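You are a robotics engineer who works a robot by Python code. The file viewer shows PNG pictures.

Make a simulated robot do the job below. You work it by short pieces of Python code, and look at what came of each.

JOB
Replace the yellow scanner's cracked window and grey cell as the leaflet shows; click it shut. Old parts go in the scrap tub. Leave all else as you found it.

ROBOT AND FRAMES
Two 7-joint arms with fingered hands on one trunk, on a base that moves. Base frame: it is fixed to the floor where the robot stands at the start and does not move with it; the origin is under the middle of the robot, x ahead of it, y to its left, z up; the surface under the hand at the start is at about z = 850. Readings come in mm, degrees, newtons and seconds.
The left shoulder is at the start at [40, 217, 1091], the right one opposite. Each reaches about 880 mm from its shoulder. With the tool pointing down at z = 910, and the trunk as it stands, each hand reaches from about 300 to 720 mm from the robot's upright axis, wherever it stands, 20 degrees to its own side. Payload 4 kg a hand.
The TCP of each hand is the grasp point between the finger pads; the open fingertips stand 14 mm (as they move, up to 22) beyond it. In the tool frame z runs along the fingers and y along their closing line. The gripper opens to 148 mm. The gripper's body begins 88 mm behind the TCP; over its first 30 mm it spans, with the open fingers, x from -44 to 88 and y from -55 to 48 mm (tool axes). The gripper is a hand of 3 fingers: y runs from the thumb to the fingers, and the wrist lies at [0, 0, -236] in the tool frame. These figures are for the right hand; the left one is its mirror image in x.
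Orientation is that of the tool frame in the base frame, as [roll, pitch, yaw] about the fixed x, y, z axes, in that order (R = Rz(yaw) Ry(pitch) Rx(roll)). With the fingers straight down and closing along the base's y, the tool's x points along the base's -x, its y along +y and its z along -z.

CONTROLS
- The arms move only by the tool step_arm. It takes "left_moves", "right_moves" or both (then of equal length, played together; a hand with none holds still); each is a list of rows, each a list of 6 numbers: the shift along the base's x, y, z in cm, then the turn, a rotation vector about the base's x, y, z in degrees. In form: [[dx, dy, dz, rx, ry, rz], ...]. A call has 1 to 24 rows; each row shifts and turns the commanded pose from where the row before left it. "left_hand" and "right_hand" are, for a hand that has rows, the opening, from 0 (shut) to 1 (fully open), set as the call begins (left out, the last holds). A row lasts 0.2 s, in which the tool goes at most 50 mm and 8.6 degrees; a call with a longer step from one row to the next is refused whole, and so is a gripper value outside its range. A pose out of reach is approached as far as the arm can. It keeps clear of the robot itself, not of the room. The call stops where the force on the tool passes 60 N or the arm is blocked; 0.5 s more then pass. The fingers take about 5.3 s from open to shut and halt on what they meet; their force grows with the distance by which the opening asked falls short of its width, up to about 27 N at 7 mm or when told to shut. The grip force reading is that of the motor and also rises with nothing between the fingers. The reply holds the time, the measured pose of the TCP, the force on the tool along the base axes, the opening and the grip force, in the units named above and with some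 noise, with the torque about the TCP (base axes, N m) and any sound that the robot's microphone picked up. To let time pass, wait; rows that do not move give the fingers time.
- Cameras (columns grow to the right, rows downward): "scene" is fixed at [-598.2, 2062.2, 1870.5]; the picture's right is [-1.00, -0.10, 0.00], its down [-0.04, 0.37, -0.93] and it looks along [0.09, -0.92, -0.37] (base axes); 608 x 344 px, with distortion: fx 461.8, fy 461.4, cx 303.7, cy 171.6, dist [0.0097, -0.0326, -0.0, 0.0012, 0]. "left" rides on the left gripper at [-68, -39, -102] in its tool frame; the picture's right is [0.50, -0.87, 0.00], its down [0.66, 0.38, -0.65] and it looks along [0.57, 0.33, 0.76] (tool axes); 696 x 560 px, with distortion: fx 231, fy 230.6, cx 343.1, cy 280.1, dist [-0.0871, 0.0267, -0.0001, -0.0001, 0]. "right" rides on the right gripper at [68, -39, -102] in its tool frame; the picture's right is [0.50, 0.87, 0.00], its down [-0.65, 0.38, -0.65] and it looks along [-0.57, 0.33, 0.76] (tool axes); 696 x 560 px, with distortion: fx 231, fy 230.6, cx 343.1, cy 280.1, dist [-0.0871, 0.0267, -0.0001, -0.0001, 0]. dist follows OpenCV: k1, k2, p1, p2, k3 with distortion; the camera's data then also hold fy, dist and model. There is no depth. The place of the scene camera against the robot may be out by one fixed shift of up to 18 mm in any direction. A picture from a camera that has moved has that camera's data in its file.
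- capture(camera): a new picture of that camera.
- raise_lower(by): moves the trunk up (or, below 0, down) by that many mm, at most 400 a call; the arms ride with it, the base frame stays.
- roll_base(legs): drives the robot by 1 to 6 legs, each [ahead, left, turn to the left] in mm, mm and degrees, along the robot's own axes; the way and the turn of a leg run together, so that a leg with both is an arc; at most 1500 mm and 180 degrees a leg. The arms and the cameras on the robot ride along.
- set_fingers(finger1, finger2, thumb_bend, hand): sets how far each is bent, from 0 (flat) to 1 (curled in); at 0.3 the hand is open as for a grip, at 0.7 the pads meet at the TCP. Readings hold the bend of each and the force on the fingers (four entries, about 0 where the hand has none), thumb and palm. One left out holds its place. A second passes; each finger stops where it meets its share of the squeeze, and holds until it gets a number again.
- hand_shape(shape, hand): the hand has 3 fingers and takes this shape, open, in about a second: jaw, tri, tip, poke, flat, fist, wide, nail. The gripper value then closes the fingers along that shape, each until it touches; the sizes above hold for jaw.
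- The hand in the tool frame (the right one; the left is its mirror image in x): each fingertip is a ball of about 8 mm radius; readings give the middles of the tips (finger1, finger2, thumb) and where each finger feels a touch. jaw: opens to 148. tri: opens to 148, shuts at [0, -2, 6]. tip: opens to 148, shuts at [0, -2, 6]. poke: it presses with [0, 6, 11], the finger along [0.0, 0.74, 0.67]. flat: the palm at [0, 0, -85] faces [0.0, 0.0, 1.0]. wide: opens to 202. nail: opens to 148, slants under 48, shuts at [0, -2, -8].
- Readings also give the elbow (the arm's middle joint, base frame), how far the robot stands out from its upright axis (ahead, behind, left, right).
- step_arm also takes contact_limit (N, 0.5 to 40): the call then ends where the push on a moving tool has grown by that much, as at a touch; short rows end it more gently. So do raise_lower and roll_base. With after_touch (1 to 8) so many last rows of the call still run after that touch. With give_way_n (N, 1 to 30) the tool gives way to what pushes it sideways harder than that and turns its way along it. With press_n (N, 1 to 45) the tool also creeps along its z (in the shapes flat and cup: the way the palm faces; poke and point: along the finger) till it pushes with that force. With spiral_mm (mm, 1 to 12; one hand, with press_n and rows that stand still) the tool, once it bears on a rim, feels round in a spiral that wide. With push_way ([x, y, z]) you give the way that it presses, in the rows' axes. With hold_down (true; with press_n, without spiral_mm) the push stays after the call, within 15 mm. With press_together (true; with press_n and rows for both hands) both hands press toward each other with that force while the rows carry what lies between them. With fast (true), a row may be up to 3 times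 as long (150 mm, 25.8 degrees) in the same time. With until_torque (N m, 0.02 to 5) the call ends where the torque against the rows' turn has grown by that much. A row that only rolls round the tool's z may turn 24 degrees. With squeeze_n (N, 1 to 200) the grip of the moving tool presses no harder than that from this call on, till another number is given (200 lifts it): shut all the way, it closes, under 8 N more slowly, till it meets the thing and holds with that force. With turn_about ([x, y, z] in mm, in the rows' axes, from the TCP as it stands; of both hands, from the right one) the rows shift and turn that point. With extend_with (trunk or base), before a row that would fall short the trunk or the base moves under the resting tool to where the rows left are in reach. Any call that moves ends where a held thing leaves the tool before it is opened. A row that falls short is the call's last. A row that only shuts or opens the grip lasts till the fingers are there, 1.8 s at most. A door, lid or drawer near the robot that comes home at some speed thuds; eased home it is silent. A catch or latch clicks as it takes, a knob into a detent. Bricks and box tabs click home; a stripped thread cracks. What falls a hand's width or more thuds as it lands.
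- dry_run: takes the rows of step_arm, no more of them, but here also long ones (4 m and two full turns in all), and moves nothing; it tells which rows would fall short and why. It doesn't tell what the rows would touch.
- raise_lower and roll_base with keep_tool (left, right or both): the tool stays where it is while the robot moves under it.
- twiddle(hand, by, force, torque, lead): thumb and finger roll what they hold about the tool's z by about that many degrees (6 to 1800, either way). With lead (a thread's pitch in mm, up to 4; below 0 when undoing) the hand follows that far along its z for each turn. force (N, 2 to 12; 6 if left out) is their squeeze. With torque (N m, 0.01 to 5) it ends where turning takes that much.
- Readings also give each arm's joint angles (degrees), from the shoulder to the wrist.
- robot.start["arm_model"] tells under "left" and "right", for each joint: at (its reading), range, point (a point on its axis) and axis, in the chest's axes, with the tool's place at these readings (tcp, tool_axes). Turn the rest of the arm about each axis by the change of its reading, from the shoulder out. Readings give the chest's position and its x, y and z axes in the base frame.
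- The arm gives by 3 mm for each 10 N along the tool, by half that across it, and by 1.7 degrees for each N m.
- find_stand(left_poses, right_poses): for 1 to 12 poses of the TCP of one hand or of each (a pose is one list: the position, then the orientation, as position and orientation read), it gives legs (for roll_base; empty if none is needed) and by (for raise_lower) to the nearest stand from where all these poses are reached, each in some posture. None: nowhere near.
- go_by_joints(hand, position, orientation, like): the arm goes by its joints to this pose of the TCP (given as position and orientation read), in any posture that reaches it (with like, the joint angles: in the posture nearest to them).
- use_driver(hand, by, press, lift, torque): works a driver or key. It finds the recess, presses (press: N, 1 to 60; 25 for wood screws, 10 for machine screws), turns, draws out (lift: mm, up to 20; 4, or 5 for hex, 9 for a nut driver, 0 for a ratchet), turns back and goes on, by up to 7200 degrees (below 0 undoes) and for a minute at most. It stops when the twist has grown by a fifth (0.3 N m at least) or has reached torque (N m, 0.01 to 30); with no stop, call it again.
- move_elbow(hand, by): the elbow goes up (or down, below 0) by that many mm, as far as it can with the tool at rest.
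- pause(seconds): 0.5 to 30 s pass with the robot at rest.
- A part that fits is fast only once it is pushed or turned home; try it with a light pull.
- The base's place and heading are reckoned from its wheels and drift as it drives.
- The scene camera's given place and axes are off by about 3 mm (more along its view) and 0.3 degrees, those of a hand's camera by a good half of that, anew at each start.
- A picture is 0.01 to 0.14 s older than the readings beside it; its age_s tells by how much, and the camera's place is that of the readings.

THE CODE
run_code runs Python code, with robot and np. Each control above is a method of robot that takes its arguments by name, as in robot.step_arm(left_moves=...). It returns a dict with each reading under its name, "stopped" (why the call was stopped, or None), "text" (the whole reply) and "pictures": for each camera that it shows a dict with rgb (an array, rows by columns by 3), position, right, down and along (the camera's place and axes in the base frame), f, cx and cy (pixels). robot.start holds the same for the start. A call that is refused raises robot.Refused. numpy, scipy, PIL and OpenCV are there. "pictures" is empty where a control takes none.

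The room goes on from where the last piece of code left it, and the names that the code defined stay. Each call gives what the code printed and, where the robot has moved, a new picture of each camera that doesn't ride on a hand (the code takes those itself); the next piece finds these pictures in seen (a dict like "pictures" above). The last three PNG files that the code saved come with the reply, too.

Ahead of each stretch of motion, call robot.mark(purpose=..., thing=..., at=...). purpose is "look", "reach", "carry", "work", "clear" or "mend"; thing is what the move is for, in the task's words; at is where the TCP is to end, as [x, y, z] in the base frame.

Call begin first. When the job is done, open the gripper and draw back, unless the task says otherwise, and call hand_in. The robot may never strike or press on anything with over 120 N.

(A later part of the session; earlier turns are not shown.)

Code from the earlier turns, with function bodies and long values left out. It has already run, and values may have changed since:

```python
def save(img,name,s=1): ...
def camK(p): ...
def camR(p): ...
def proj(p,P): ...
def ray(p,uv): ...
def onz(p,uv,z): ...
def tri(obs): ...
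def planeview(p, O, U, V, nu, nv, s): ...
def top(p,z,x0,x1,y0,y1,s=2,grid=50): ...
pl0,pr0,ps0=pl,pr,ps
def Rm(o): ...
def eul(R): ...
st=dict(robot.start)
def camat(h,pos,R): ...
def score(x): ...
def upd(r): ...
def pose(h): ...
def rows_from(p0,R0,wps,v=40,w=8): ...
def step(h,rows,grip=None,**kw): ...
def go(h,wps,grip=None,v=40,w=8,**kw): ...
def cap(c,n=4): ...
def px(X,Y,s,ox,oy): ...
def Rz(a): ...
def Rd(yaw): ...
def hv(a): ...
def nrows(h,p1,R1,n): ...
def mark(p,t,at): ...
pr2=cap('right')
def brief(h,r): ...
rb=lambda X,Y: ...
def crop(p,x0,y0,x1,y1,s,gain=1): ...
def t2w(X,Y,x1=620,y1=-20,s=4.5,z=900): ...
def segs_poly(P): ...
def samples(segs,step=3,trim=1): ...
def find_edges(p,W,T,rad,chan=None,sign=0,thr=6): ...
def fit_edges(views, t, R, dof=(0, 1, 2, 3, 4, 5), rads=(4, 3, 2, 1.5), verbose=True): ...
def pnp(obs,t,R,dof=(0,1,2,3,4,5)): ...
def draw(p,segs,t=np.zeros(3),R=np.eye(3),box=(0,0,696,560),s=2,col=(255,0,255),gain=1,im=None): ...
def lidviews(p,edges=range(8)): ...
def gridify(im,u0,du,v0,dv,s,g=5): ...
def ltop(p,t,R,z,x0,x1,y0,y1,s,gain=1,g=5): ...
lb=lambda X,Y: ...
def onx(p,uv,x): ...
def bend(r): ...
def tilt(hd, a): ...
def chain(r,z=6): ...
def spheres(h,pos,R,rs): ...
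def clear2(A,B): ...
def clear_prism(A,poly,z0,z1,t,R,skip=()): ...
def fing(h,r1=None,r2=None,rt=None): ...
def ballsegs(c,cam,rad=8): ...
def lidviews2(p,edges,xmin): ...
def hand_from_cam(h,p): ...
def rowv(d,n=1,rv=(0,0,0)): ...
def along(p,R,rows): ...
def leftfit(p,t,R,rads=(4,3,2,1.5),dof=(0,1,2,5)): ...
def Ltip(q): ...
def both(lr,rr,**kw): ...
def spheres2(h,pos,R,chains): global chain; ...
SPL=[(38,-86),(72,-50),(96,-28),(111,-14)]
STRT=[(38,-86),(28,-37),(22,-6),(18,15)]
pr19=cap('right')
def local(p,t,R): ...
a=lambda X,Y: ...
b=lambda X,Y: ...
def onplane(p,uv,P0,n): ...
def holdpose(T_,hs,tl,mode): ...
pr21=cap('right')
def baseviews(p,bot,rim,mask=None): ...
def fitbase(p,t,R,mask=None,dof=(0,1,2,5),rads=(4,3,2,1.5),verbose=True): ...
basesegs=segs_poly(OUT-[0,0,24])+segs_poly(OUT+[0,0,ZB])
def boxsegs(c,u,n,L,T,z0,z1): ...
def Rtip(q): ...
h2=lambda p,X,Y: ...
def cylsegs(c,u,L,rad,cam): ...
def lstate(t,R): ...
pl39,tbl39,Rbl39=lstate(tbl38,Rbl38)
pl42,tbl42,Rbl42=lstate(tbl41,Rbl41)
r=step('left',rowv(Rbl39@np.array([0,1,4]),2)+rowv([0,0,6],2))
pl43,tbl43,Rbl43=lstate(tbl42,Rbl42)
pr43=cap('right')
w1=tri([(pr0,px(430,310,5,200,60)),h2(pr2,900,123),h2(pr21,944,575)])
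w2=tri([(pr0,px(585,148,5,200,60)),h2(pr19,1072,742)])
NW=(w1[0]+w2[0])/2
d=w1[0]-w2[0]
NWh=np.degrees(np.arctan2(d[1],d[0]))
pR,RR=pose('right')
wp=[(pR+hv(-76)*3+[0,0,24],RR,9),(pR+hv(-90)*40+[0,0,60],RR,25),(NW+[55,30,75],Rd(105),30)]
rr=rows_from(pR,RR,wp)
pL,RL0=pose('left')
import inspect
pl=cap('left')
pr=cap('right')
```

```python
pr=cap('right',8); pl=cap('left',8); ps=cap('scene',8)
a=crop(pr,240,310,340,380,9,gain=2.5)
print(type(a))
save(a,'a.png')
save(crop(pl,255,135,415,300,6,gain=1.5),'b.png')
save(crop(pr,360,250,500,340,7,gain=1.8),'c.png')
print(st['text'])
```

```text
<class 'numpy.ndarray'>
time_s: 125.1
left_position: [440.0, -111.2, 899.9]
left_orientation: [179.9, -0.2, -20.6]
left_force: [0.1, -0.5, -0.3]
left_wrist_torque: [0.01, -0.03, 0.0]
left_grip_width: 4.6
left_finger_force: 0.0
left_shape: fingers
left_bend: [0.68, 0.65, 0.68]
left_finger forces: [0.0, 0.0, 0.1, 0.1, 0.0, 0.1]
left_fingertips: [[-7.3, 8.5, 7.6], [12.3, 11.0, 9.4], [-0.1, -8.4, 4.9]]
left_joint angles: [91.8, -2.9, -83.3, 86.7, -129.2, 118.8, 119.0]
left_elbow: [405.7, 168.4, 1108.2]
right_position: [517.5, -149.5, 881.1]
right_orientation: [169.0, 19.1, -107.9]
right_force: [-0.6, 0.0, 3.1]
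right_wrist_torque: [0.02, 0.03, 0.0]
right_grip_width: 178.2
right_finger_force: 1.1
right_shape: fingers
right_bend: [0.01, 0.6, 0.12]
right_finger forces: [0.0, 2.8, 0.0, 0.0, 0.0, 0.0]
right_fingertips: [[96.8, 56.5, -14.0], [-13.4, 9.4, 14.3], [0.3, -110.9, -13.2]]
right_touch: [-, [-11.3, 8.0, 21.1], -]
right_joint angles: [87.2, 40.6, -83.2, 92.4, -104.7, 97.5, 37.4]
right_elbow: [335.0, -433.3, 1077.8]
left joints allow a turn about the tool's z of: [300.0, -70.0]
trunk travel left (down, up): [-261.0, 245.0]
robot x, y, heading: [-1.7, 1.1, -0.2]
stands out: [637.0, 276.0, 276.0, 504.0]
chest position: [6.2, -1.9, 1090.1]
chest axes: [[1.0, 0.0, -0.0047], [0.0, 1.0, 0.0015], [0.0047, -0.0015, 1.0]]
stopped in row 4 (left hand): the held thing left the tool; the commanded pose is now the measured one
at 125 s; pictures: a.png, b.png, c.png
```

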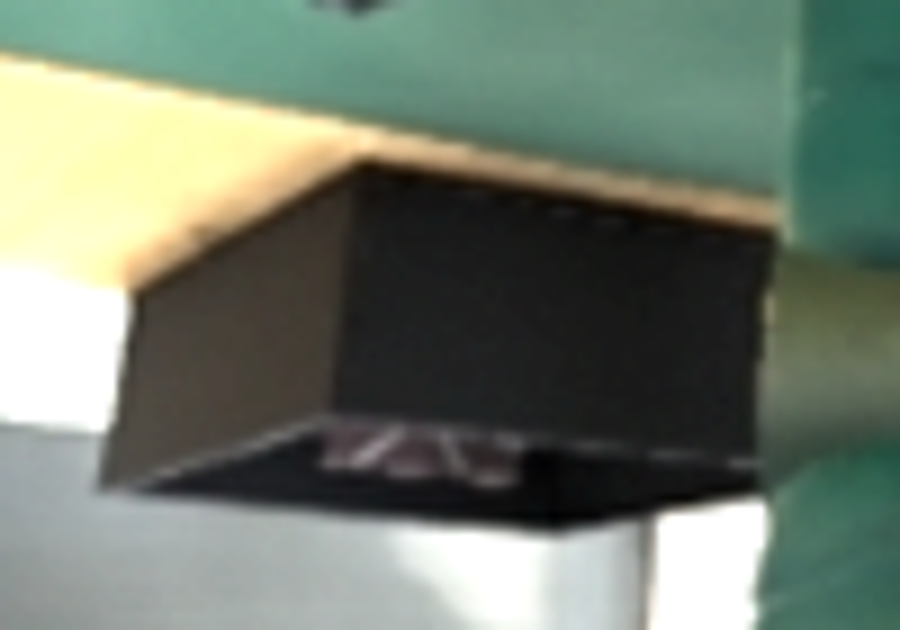

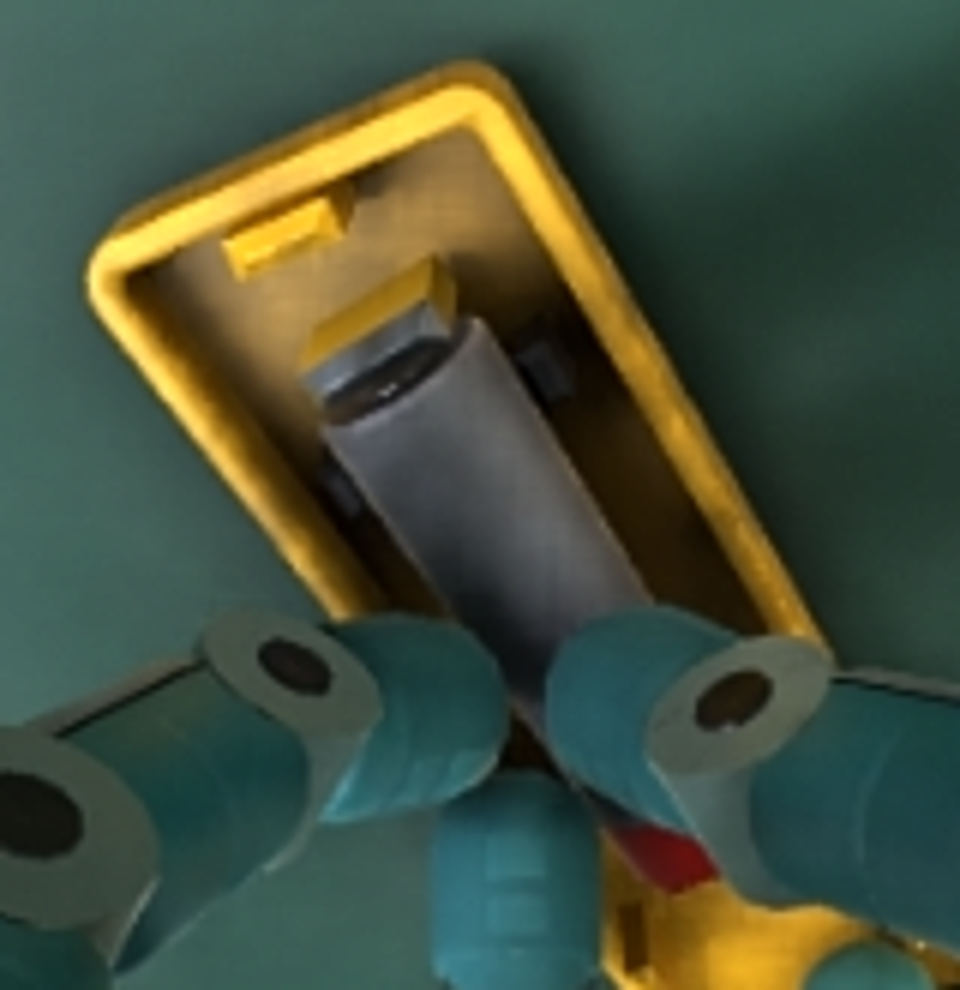

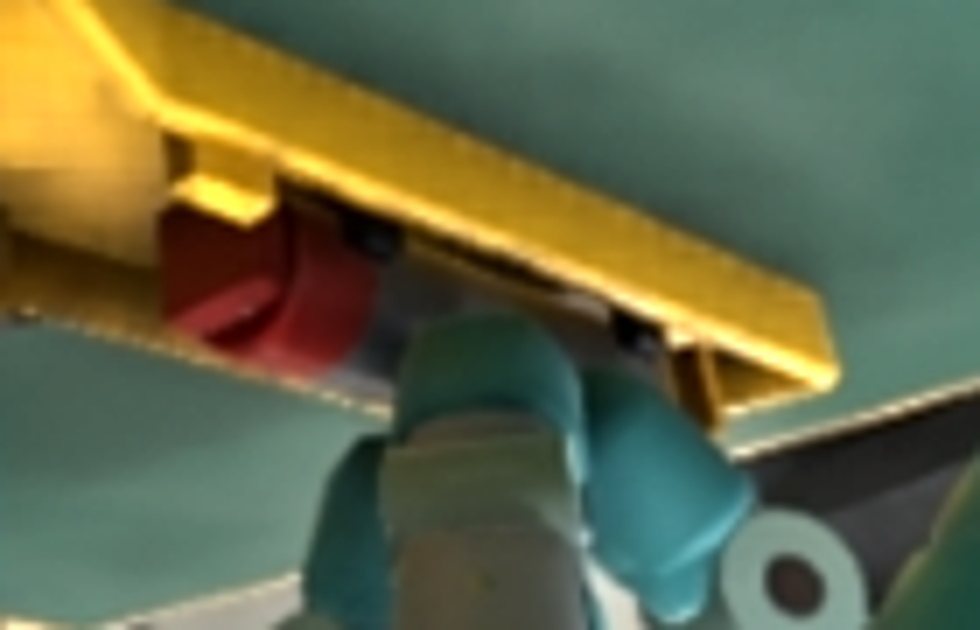

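```python
mark('reach','new window',list(np.array(NW)+[55,30,75]))
lr=[[0,0,0.4,0,0,0]]*3+[[0,0,0,0,0,0]]*(len(rr)-3)
r=both(lr,[list(map(float,x)) for x in rr])
print(st['stopped'], st['left_position'], st['right_position'], st['right_orientation'], st['right_force'])
```

```text
L [438.1, -109.2, 912.4] [179.9, -0.2, -20.6] F [-1.5, -0.6, 0.0] [0.01, 0.01, 0.01] [0.0, 0.1, 0.1, 0.0, 0.0, 0.0] [[-7.3, 8.5, 7.6], [12.3, 11.0, 9.4], [-0.1, -8.4, 4.9]]
t 128.5 stopped: None |pos [404.4, -274.8, 963.8] ori [-179.7, -0.4, -74.9] F [-1.3, -0.4, 0.3] T [0.0, -0.02, 0.01] w 178.2 gf 0.1 [0.1, 0.0, 0.0, 0.0, 0.0, 0.0]
   Rtips [[96.8, 56.5, -14.0], [-14.1, 7.8, 15.0], [0.3, -110.9, -13.2]]
None [438.1, -109.2, 912.4] [404.4, -274.8, 963.8] [-179.7, -0.4, -74.9] [-1.3, -0.4, 0.3]
at 128 s; pictures: scene
```

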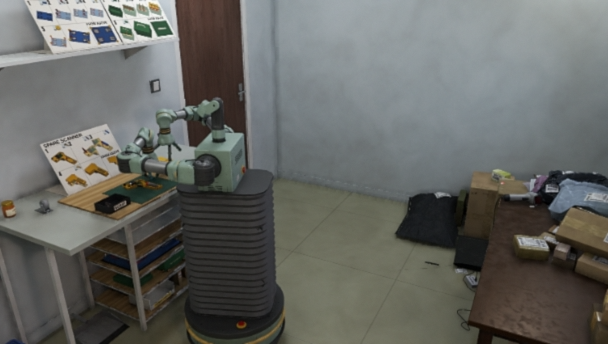

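```python
mark('reach','grey cell',[440,-111,892])
r=robot.hand_shape(shape='nail',hand='left'); upd(r)
print(r['stopped'], r['left_fingertips'], r['left_grip_width'], r['left_bend'])
plo=cap('left',6)
r=step('left',[[0,0,0,0,0,0]]*3,grip=28/148)
print(st['left_fingertips'], st['left_grip_width'], st['left_bend'])
pl=cap('left',6); pr=cap('right',6)
save(plo['rgb'],'lo.png',1.5); save(pl['rgb'],'l.png',1.5); save(pr['rgb'],'r.png',1.5)
```

```text
None [[-65.8, 38.1, 8.3], [68.9, 40.3, 6.8], [0.3, -80.2, 6.8]] 140.7 [0.33, 0.31, 0.32]
t 132.2 stopped: None |pos [438.0, -109.1, 912.6] ori [179.9, -0.2, -20.6] F [-0.5, -0.8, 0.5] T [-0.03, 0.03, 0.05] w 28.6 gf 0.1 [0.0, 0.0, 0.0, 0.1, 0.1, 0.0]
    ['left_mean force: [0.0, -0.09, 0.04]', 'right_mean force: [-0.02, -0.04, 0.12]']
[[-18.8, 10.9, -8.1], [19.4, 11.1, -7.8], [-0.2, -22.6, -8.9]] 28.6 [0.68, 0.68, 0.56]
at 132 s; pictures: scene, lo.png, l.png, r.png
```

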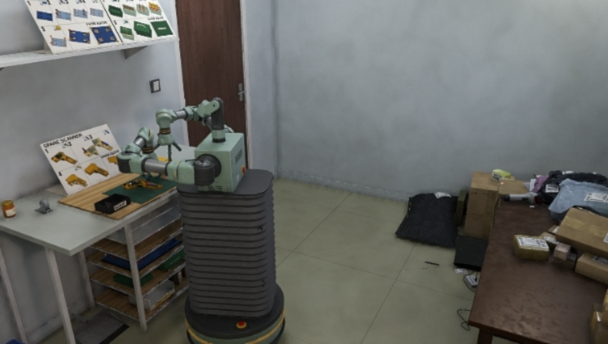

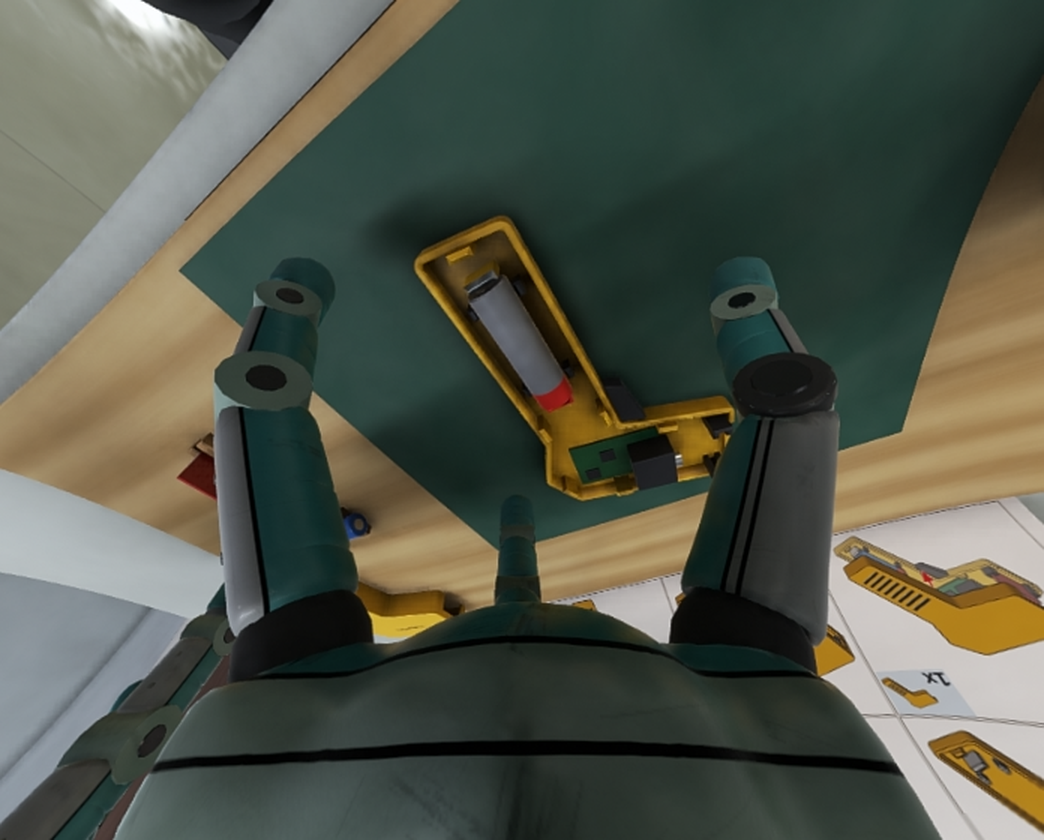

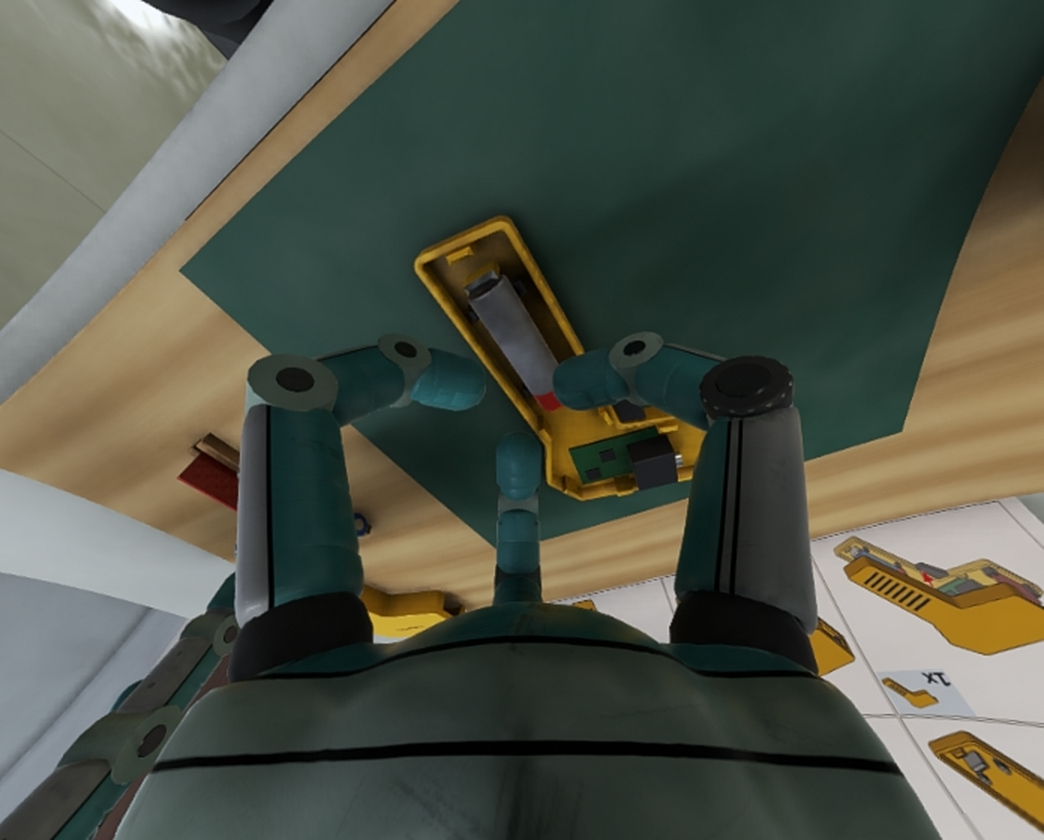

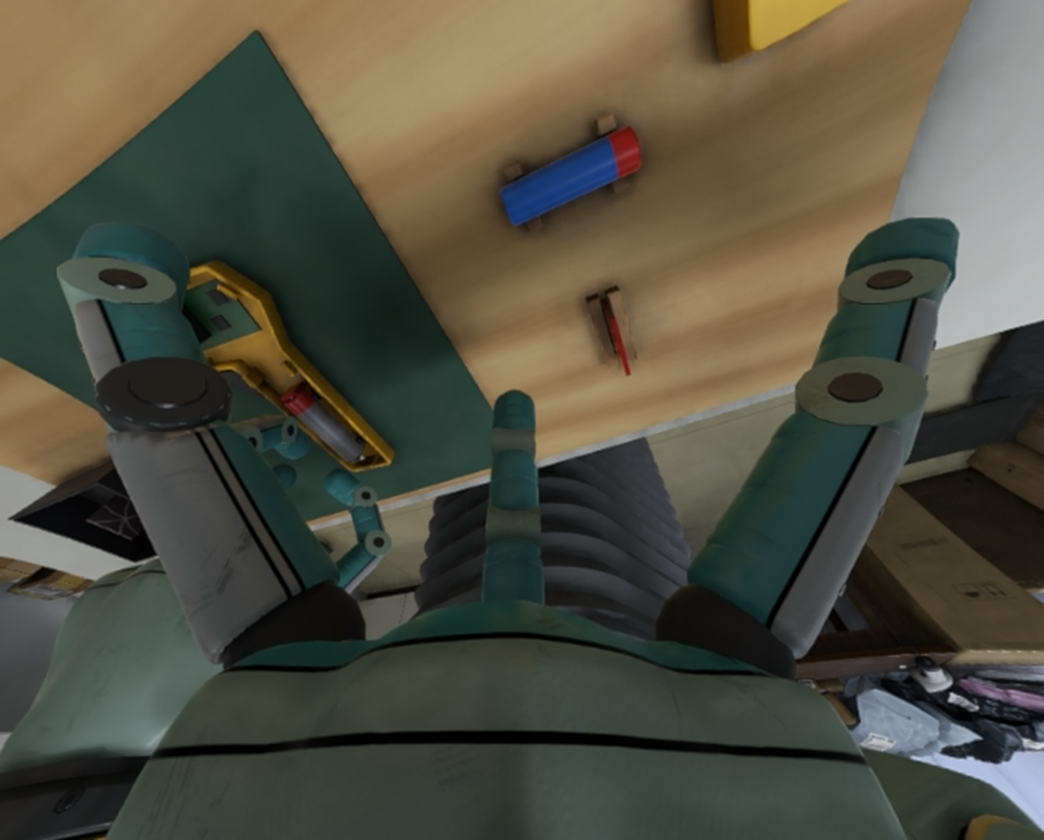

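```python
pl55=cap('left',12); pr55=cap('right',12); plo55=plo
hp,hR=hand_from_cam('left',pl55)
print(hp, pose('left')[0])
import cv2
def planeview(p,o,u,v,ur,vr,s=8,gain=1.6):
    us=np.arange(ur[0],ur[1],1/s); vs=np.arange(vr[0],vr[1],1/s)
    U,V=np.meshgrid(us,vs)
    P=o[None,:]+U.reshape(-1,1)*u[None,:]+V.reshape(-1,1)*v[None,:]
    q=proj(p,P)
    mx=q[:,0].reshape(U.shape).astype(np.float32); my=q[:,1].reshape(U.shape).astype(np.float32)
    im=cv2.remap(np.clip(p['rgb'].astype(np.float32)*gain,0,255).astype(np.uint8),mx,my,cv2.INTER_CUBIC)
    im=np.ascontiguousarray(im)
    for a in range(int(np.ceil(ur[0]/10))*10,int(ur[1]),10):
        for b in range(int(np.ceil(vr[0]/10))*10,int(vr[1]),10):
            cv2.circle(im,(int((a-ur[0])*s),int((b-vr[0])*s)),2,(255,255,0) if (a or b) else (255,0,0),-1)
    return im
# thumb plane: radial = -y tool
im=planeview(pl55,hp,hR@np.array([0,-1,0.]),hR@np.array([0,0,1.]),(0,80),(-50,20),10,2)
cv2.circle(im,(int(22.6*10),int((-8.9+50)*10)),80,(255,0,255),1)
im2=planeview(pl55,hp+hR@np.array([-9,0,0.]),hR@np.array([0,-1,0.]),hR@np.array([0,0,1.]),(0,80),(-50,20),10,2)
save(np.hstack([im,im2]),'a.png')
save(crop(pl55,240,205,460,350,5,gain=2),'b.png')
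save(crop(pr55,160,250,280,400,6,gain=2),'c.png')
```

```text
[ 439.76 -107.96  912.04] [ 438.  -109.1  912.6]
at 132 s; pictures: a.png, b.png, c.png
```

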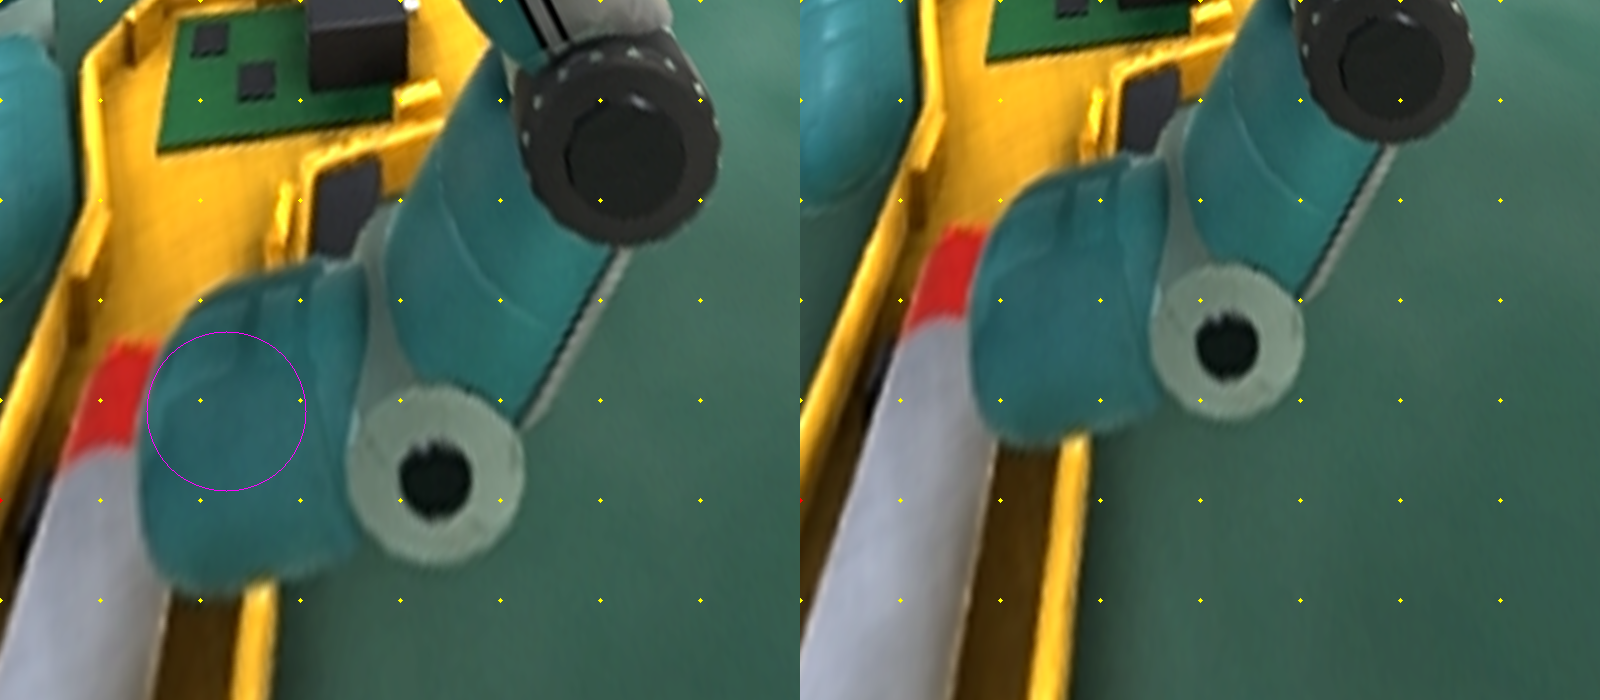

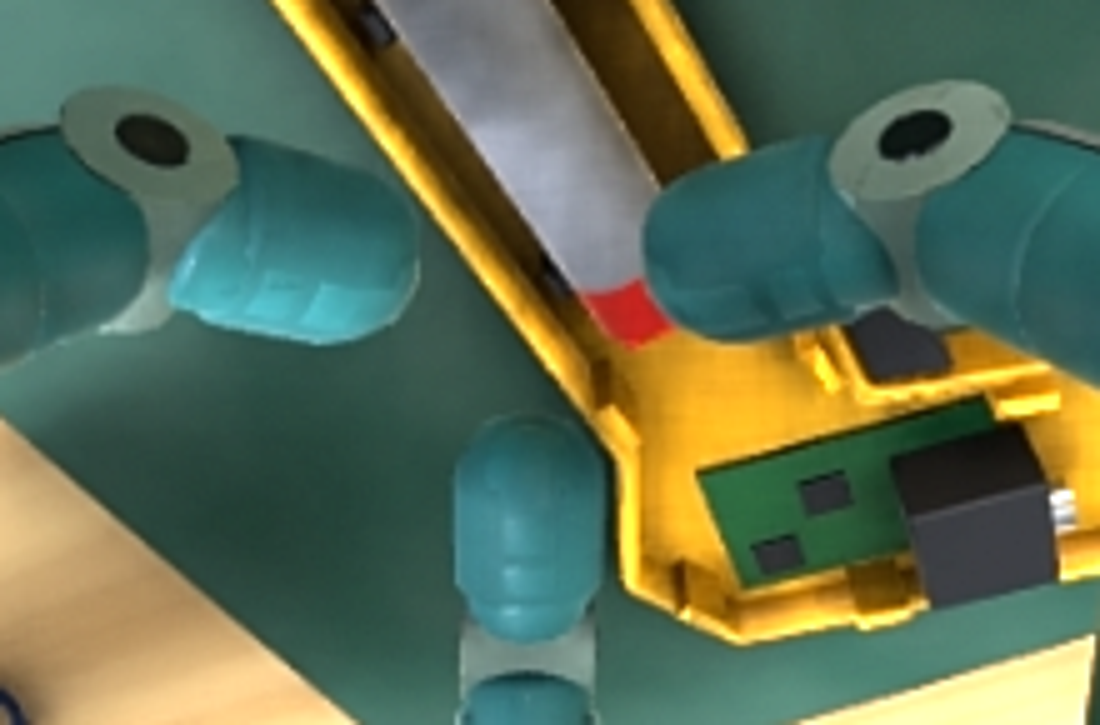

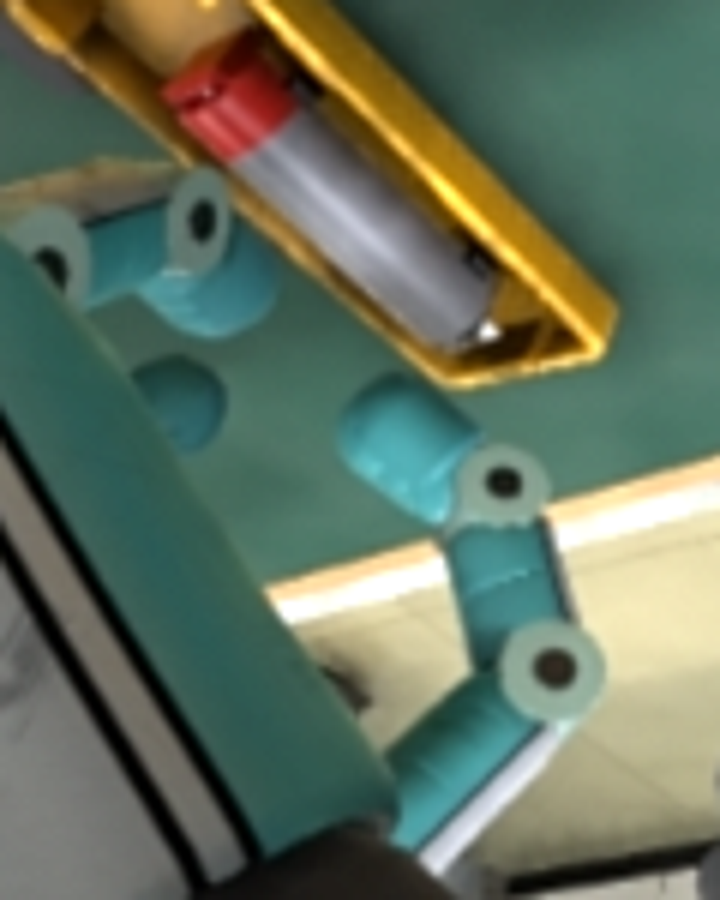

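```python
res=fitbase(plo55,tbl43,Rbl43)
print(res[:2])
tb55,Rb55=res[0],res[1]
print(eul(Rb55))
res=leftfit(pl55,tb55,Rb55); print(res[0],eul(res[1]))
tl55,Rl55=res[0],res[1]
print(lstate(tl55,Rl55))
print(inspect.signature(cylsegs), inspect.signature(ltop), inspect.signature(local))
im=draw(plo55,basesegs,tb55,Rb55,box=(260,130,510,350),s=4,gain=1.4)
save(im,'a.png')
save(planeview(plo55,tb55+Rb55@np.array([0,0,-24.]),Rb55[:,0],-Rb55[:,1],(-65,75),(-40,40),8,1.8),'b.png')
```

```text
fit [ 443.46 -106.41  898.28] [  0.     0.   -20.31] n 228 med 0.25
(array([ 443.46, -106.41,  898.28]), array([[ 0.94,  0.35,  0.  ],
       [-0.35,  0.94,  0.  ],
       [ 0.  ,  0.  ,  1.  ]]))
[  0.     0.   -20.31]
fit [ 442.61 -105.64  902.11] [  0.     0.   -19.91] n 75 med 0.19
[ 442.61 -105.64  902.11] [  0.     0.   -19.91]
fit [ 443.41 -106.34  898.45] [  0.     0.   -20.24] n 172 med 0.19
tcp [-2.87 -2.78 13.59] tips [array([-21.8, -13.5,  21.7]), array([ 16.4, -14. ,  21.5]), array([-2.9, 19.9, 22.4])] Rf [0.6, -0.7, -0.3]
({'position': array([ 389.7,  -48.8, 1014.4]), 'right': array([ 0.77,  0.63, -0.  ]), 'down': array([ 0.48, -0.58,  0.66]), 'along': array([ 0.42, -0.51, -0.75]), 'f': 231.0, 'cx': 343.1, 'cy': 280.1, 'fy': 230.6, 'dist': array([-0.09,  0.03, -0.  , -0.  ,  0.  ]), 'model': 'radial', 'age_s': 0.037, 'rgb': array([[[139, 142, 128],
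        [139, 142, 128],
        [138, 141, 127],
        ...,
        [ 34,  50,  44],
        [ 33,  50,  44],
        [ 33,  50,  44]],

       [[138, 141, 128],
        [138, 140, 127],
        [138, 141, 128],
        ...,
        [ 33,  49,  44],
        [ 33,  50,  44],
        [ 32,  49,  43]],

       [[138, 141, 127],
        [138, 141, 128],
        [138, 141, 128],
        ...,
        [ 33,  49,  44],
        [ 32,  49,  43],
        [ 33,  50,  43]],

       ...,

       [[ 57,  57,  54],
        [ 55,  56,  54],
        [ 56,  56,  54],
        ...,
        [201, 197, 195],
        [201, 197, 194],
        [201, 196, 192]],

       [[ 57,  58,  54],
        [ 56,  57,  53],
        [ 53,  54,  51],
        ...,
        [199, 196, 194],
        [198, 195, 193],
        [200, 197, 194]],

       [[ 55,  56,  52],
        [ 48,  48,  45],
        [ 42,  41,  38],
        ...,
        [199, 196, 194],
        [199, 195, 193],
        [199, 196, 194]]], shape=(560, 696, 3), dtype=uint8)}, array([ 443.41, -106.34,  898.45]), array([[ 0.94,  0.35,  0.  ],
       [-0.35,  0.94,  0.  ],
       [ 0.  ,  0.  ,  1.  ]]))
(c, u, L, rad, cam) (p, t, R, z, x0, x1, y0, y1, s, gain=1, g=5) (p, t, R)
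at 132 s; pictures: a.png, b.png
```

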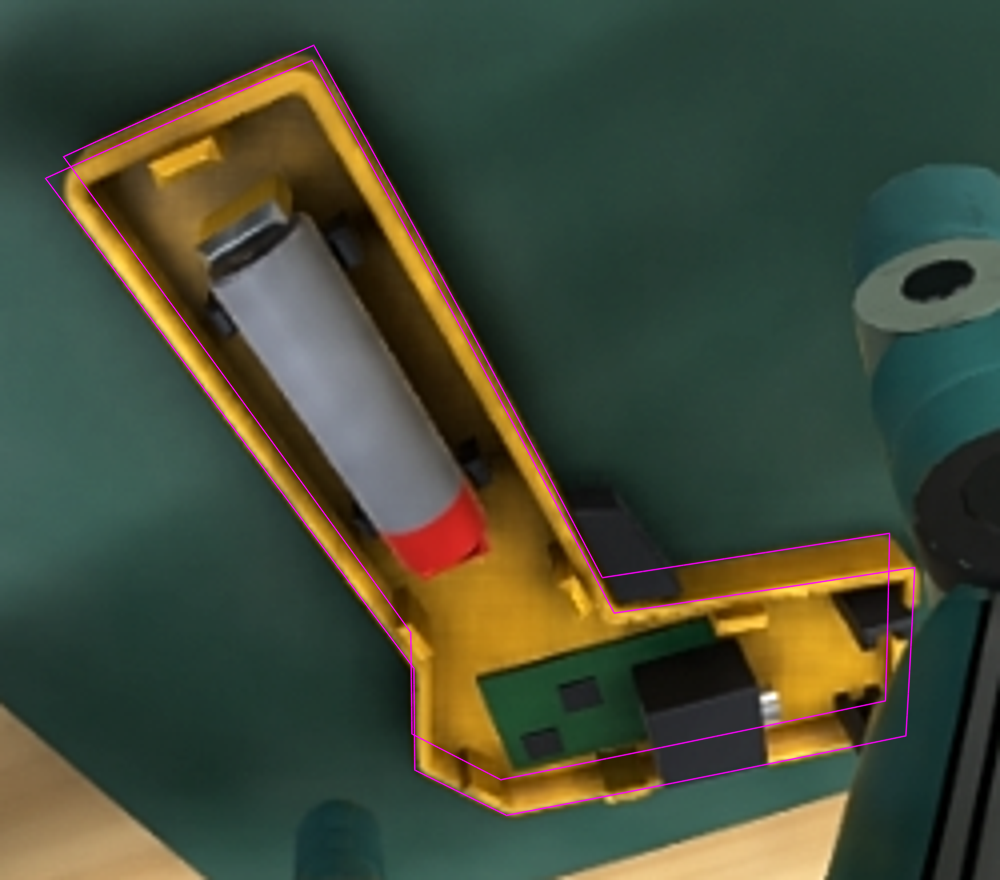

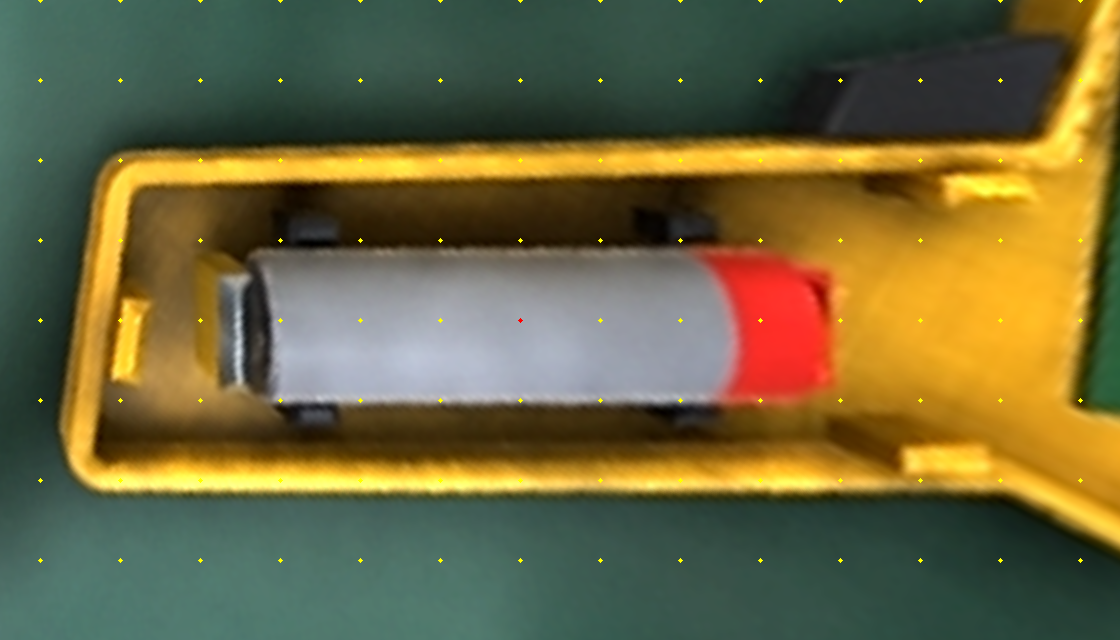

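```python
tl55=np.array([443.41,-106.34,898.45]); Rl55=Rz(-20.28)
d=Rl55@np.array([-0.3,-3.6,0])
mark('reach','grey cell',list(tl55+Rl55@np.array([-3,-6.3,-23])))
rows=rowv(d+np.array([0,0,-8]),1)+rowv([0,0,-22],3)
print(rows)
```

```text
[[-0.15291926778588777, -0.32728534574561674, -0.8, 0.0, 0.0, 0.0], [0.0, 0.0, -0.7333333333333334, 0.0, 0.0, 0.0], [0.0, 0.0, -0.7333333333333334, 0.0, 0.0, 0.0], [0.0, 0.0, -0.7333333333333334, 0.0, 0.0, 0.0]]
at 132 s; pictures: none, as the robot has not moved
```

```python
rows=rowv(d+np.array([0,0,-8]),1)+rowv([0,0,-21],3)
r=step('left',rows,grip=38/148,contact_limit=3)
print(st['left_fingertips'], st['left_grip_width'], st['left_bend'])
p_,t_,R_=lstate(tl55,Rl55)
pr=cap('right',6)
save(crop(p_,220,110,480,350,4,gain=1.8),'b.png')
save(crop(pr,160,230,290,380,6,gain=2),'c.png')
```

```text
t 134.0 stopped: None |pos [436.1, -114.0, 884.3] ori [179.9, -0.2, -20.6] F [0.3, -0.1, -0.2] T [-0.03, -0.01, 0.01] w 37.2 gf 0.1 [0.0, 0.0, 0.0, 0.1, 0.0, 0.0]
[[-22.6, 13.9, -8.7], [22.3, 14.2, -8.5], [-0.2, -27.3, -7.5]] 37.2 [0.64, 0.64, 0.52]
fit [ 442.28 -105.97  898.42] [  0.     0.   -20.35] n 165 med 0.31
tcp [ -2.73  -6.57 -14.12] tips [array([-25.4, -20.3,  -5.4]), array([ 19.5, -20.8,  -5.5]), array([-2.8, 20.8, -6.8])] Rf [-0.2, 1.1, 0.7]
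at 134 s; pictures: scene, b.png, c.png
```

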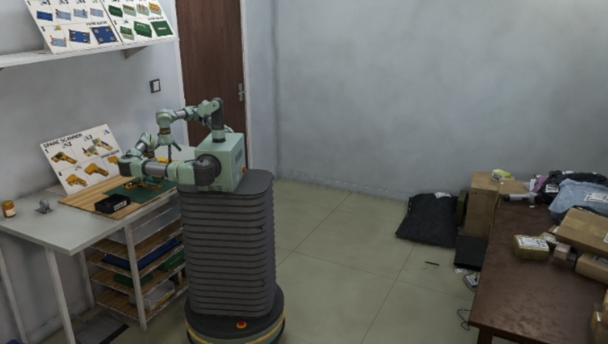

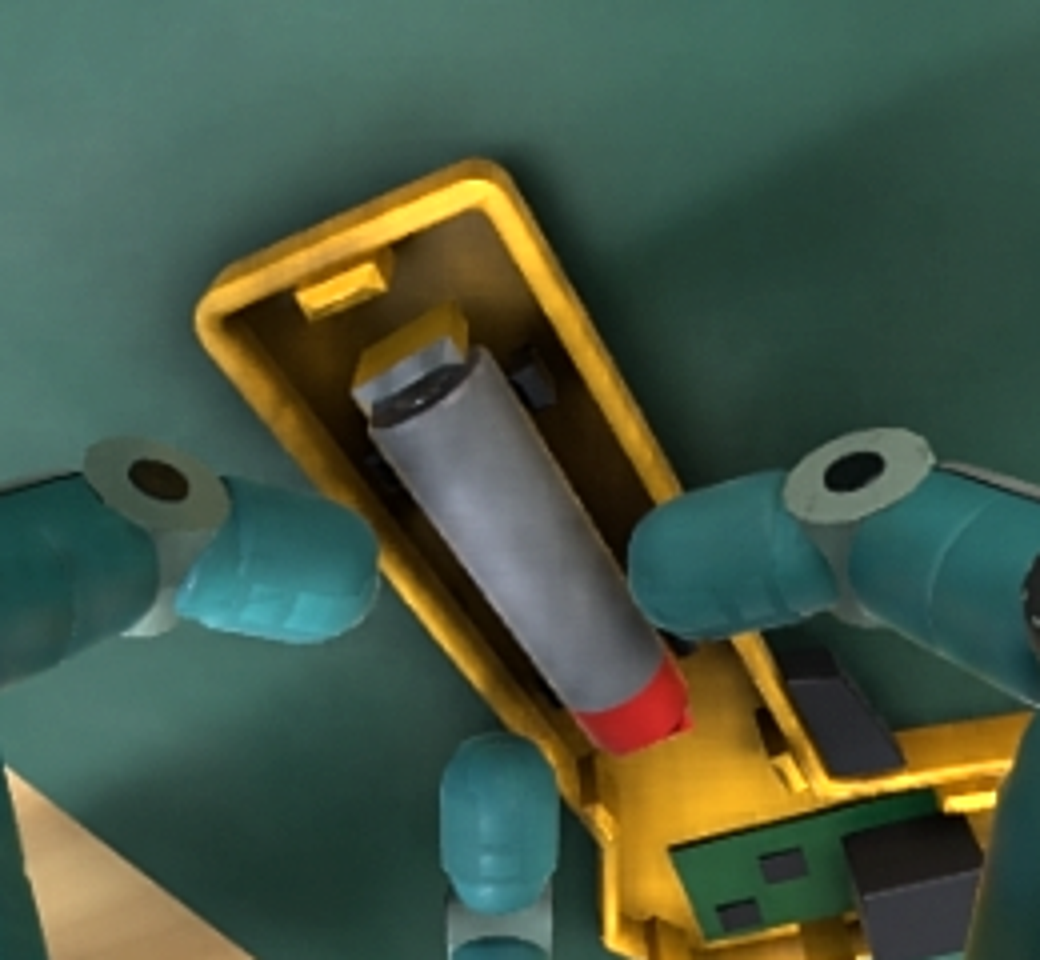

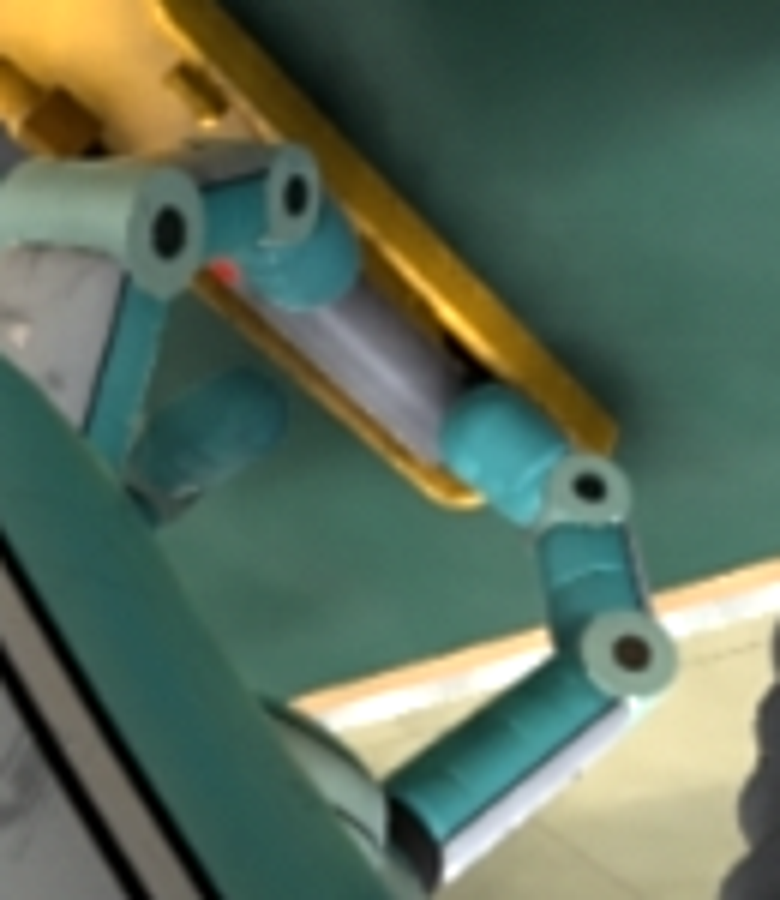

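```python
r=step('left',rowv([0,0,-5],2)+[[0,0,0,0,0,0]]*5,press_n=3)
print(st['left_fingertips'], st['left_grip_width'], st.get('left_touch'))
p_,t_,R_=lstate(tl55,Rl55)
pa=p_
r=step('left',[[0,0,0,0,0,0]]*7,grip=0,squeeze_n=6,press_n=3)
print(st['left_fingertips'], st['left_grip_width'], st.get('left_touch'))
p_,t_,R_=lstate(tl55,Rl55)
pr=cap('right',6)
save(crop(pa,220,110,480,350,4,gain=1.8),'a.png')
save(crop(p_,220,110,480,350,4,gain=1.8),'b.png')
save(crop(pr,160,230,290,380,6,gain=2),'c.png')
```

```text
t 135.7 stopped: None |pos [438.2, -113.6, 875.4] ori [179.9, -0.2, -20.6] F [-0.7, 0.1, 4.5] T [0.03, -0.02, 0.01] w 37.8 gf 0.0 [1.4, 1.3, 0.0, 0.0, 1.0, 0.0]
    ['left_mean force: [0.28, 0.26, 2.41]', 'left_touch: [[-18.2, 13.2, -1.2], [18.1, 13.2, 0.4], [0.8, -26.7, -0.8]]', 'right_mean force: [-0.05, 0.23, 0.04]']
[[-22.9, 13.2, -8.6], [23.1, 13.1, -7.9], [-0.2, -27.3, -7.5]] 37.8 [[-18.2, 13.2, -1.2], [18.1, 13.2, 0.4], [0.8, -26.7, -0.8]]
fit [ 442.5  -106.19  898.85] [  0.     0.   -19.97] n 146 med 0.26
tcp [ -2.76  -6.24 -23.38] tips [array([-25.8, -19.2, -14.8]), array([ 20.2, -19.5, -15.4]), array([ -2.7,  21.1, -16. ])] Rf [-0.8, 0.8, -0.4]
t 138.2 stopped: None |pos [438.1, -113.9, 875.1] ori [180.0, -0.2, -20.6] F [-1.1, -0.2, 3.4] T [0.07, -0.01, 0.05] w 18.0 gf 6.5 [4.4, 3.2, 0.0, 0.0, 8.6, 0.1]
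    ['left_mean force: [-0.68, 0.02, 2.97]', 'left_touch: [[-7.0, 0.7, -1.8], [7.4, 0.9, -2.7], [0.7, -16.8, -1.6]]', 'right_mean force: [0.01, 0.03, 0.04]']
[[-9.5, 8.1, -9.2], [10.8, 8.3, -9.6], [-0.2, -21.1, -7.8]] 18.0 [[-7.0, 0.7, -1.8], [7.4, 0.9, -2.7], [0.7, -16.8, -1.6]]
fit [ 444.92 -107.22  897.8 ] [  0.     0.   -20.04] n 128 med 0.21
tcp [ -5.32  -6.44 -22.55] tips [array([-14.9, -14.4, -13.3]), array([  5.4, -14.8, -12.9]), array([ -5.3,  14.7, -14.8])] Rf [0.2, -0.6, 0.1]
at 138 s; pictures: scene, a.png, b.png, c.png
```

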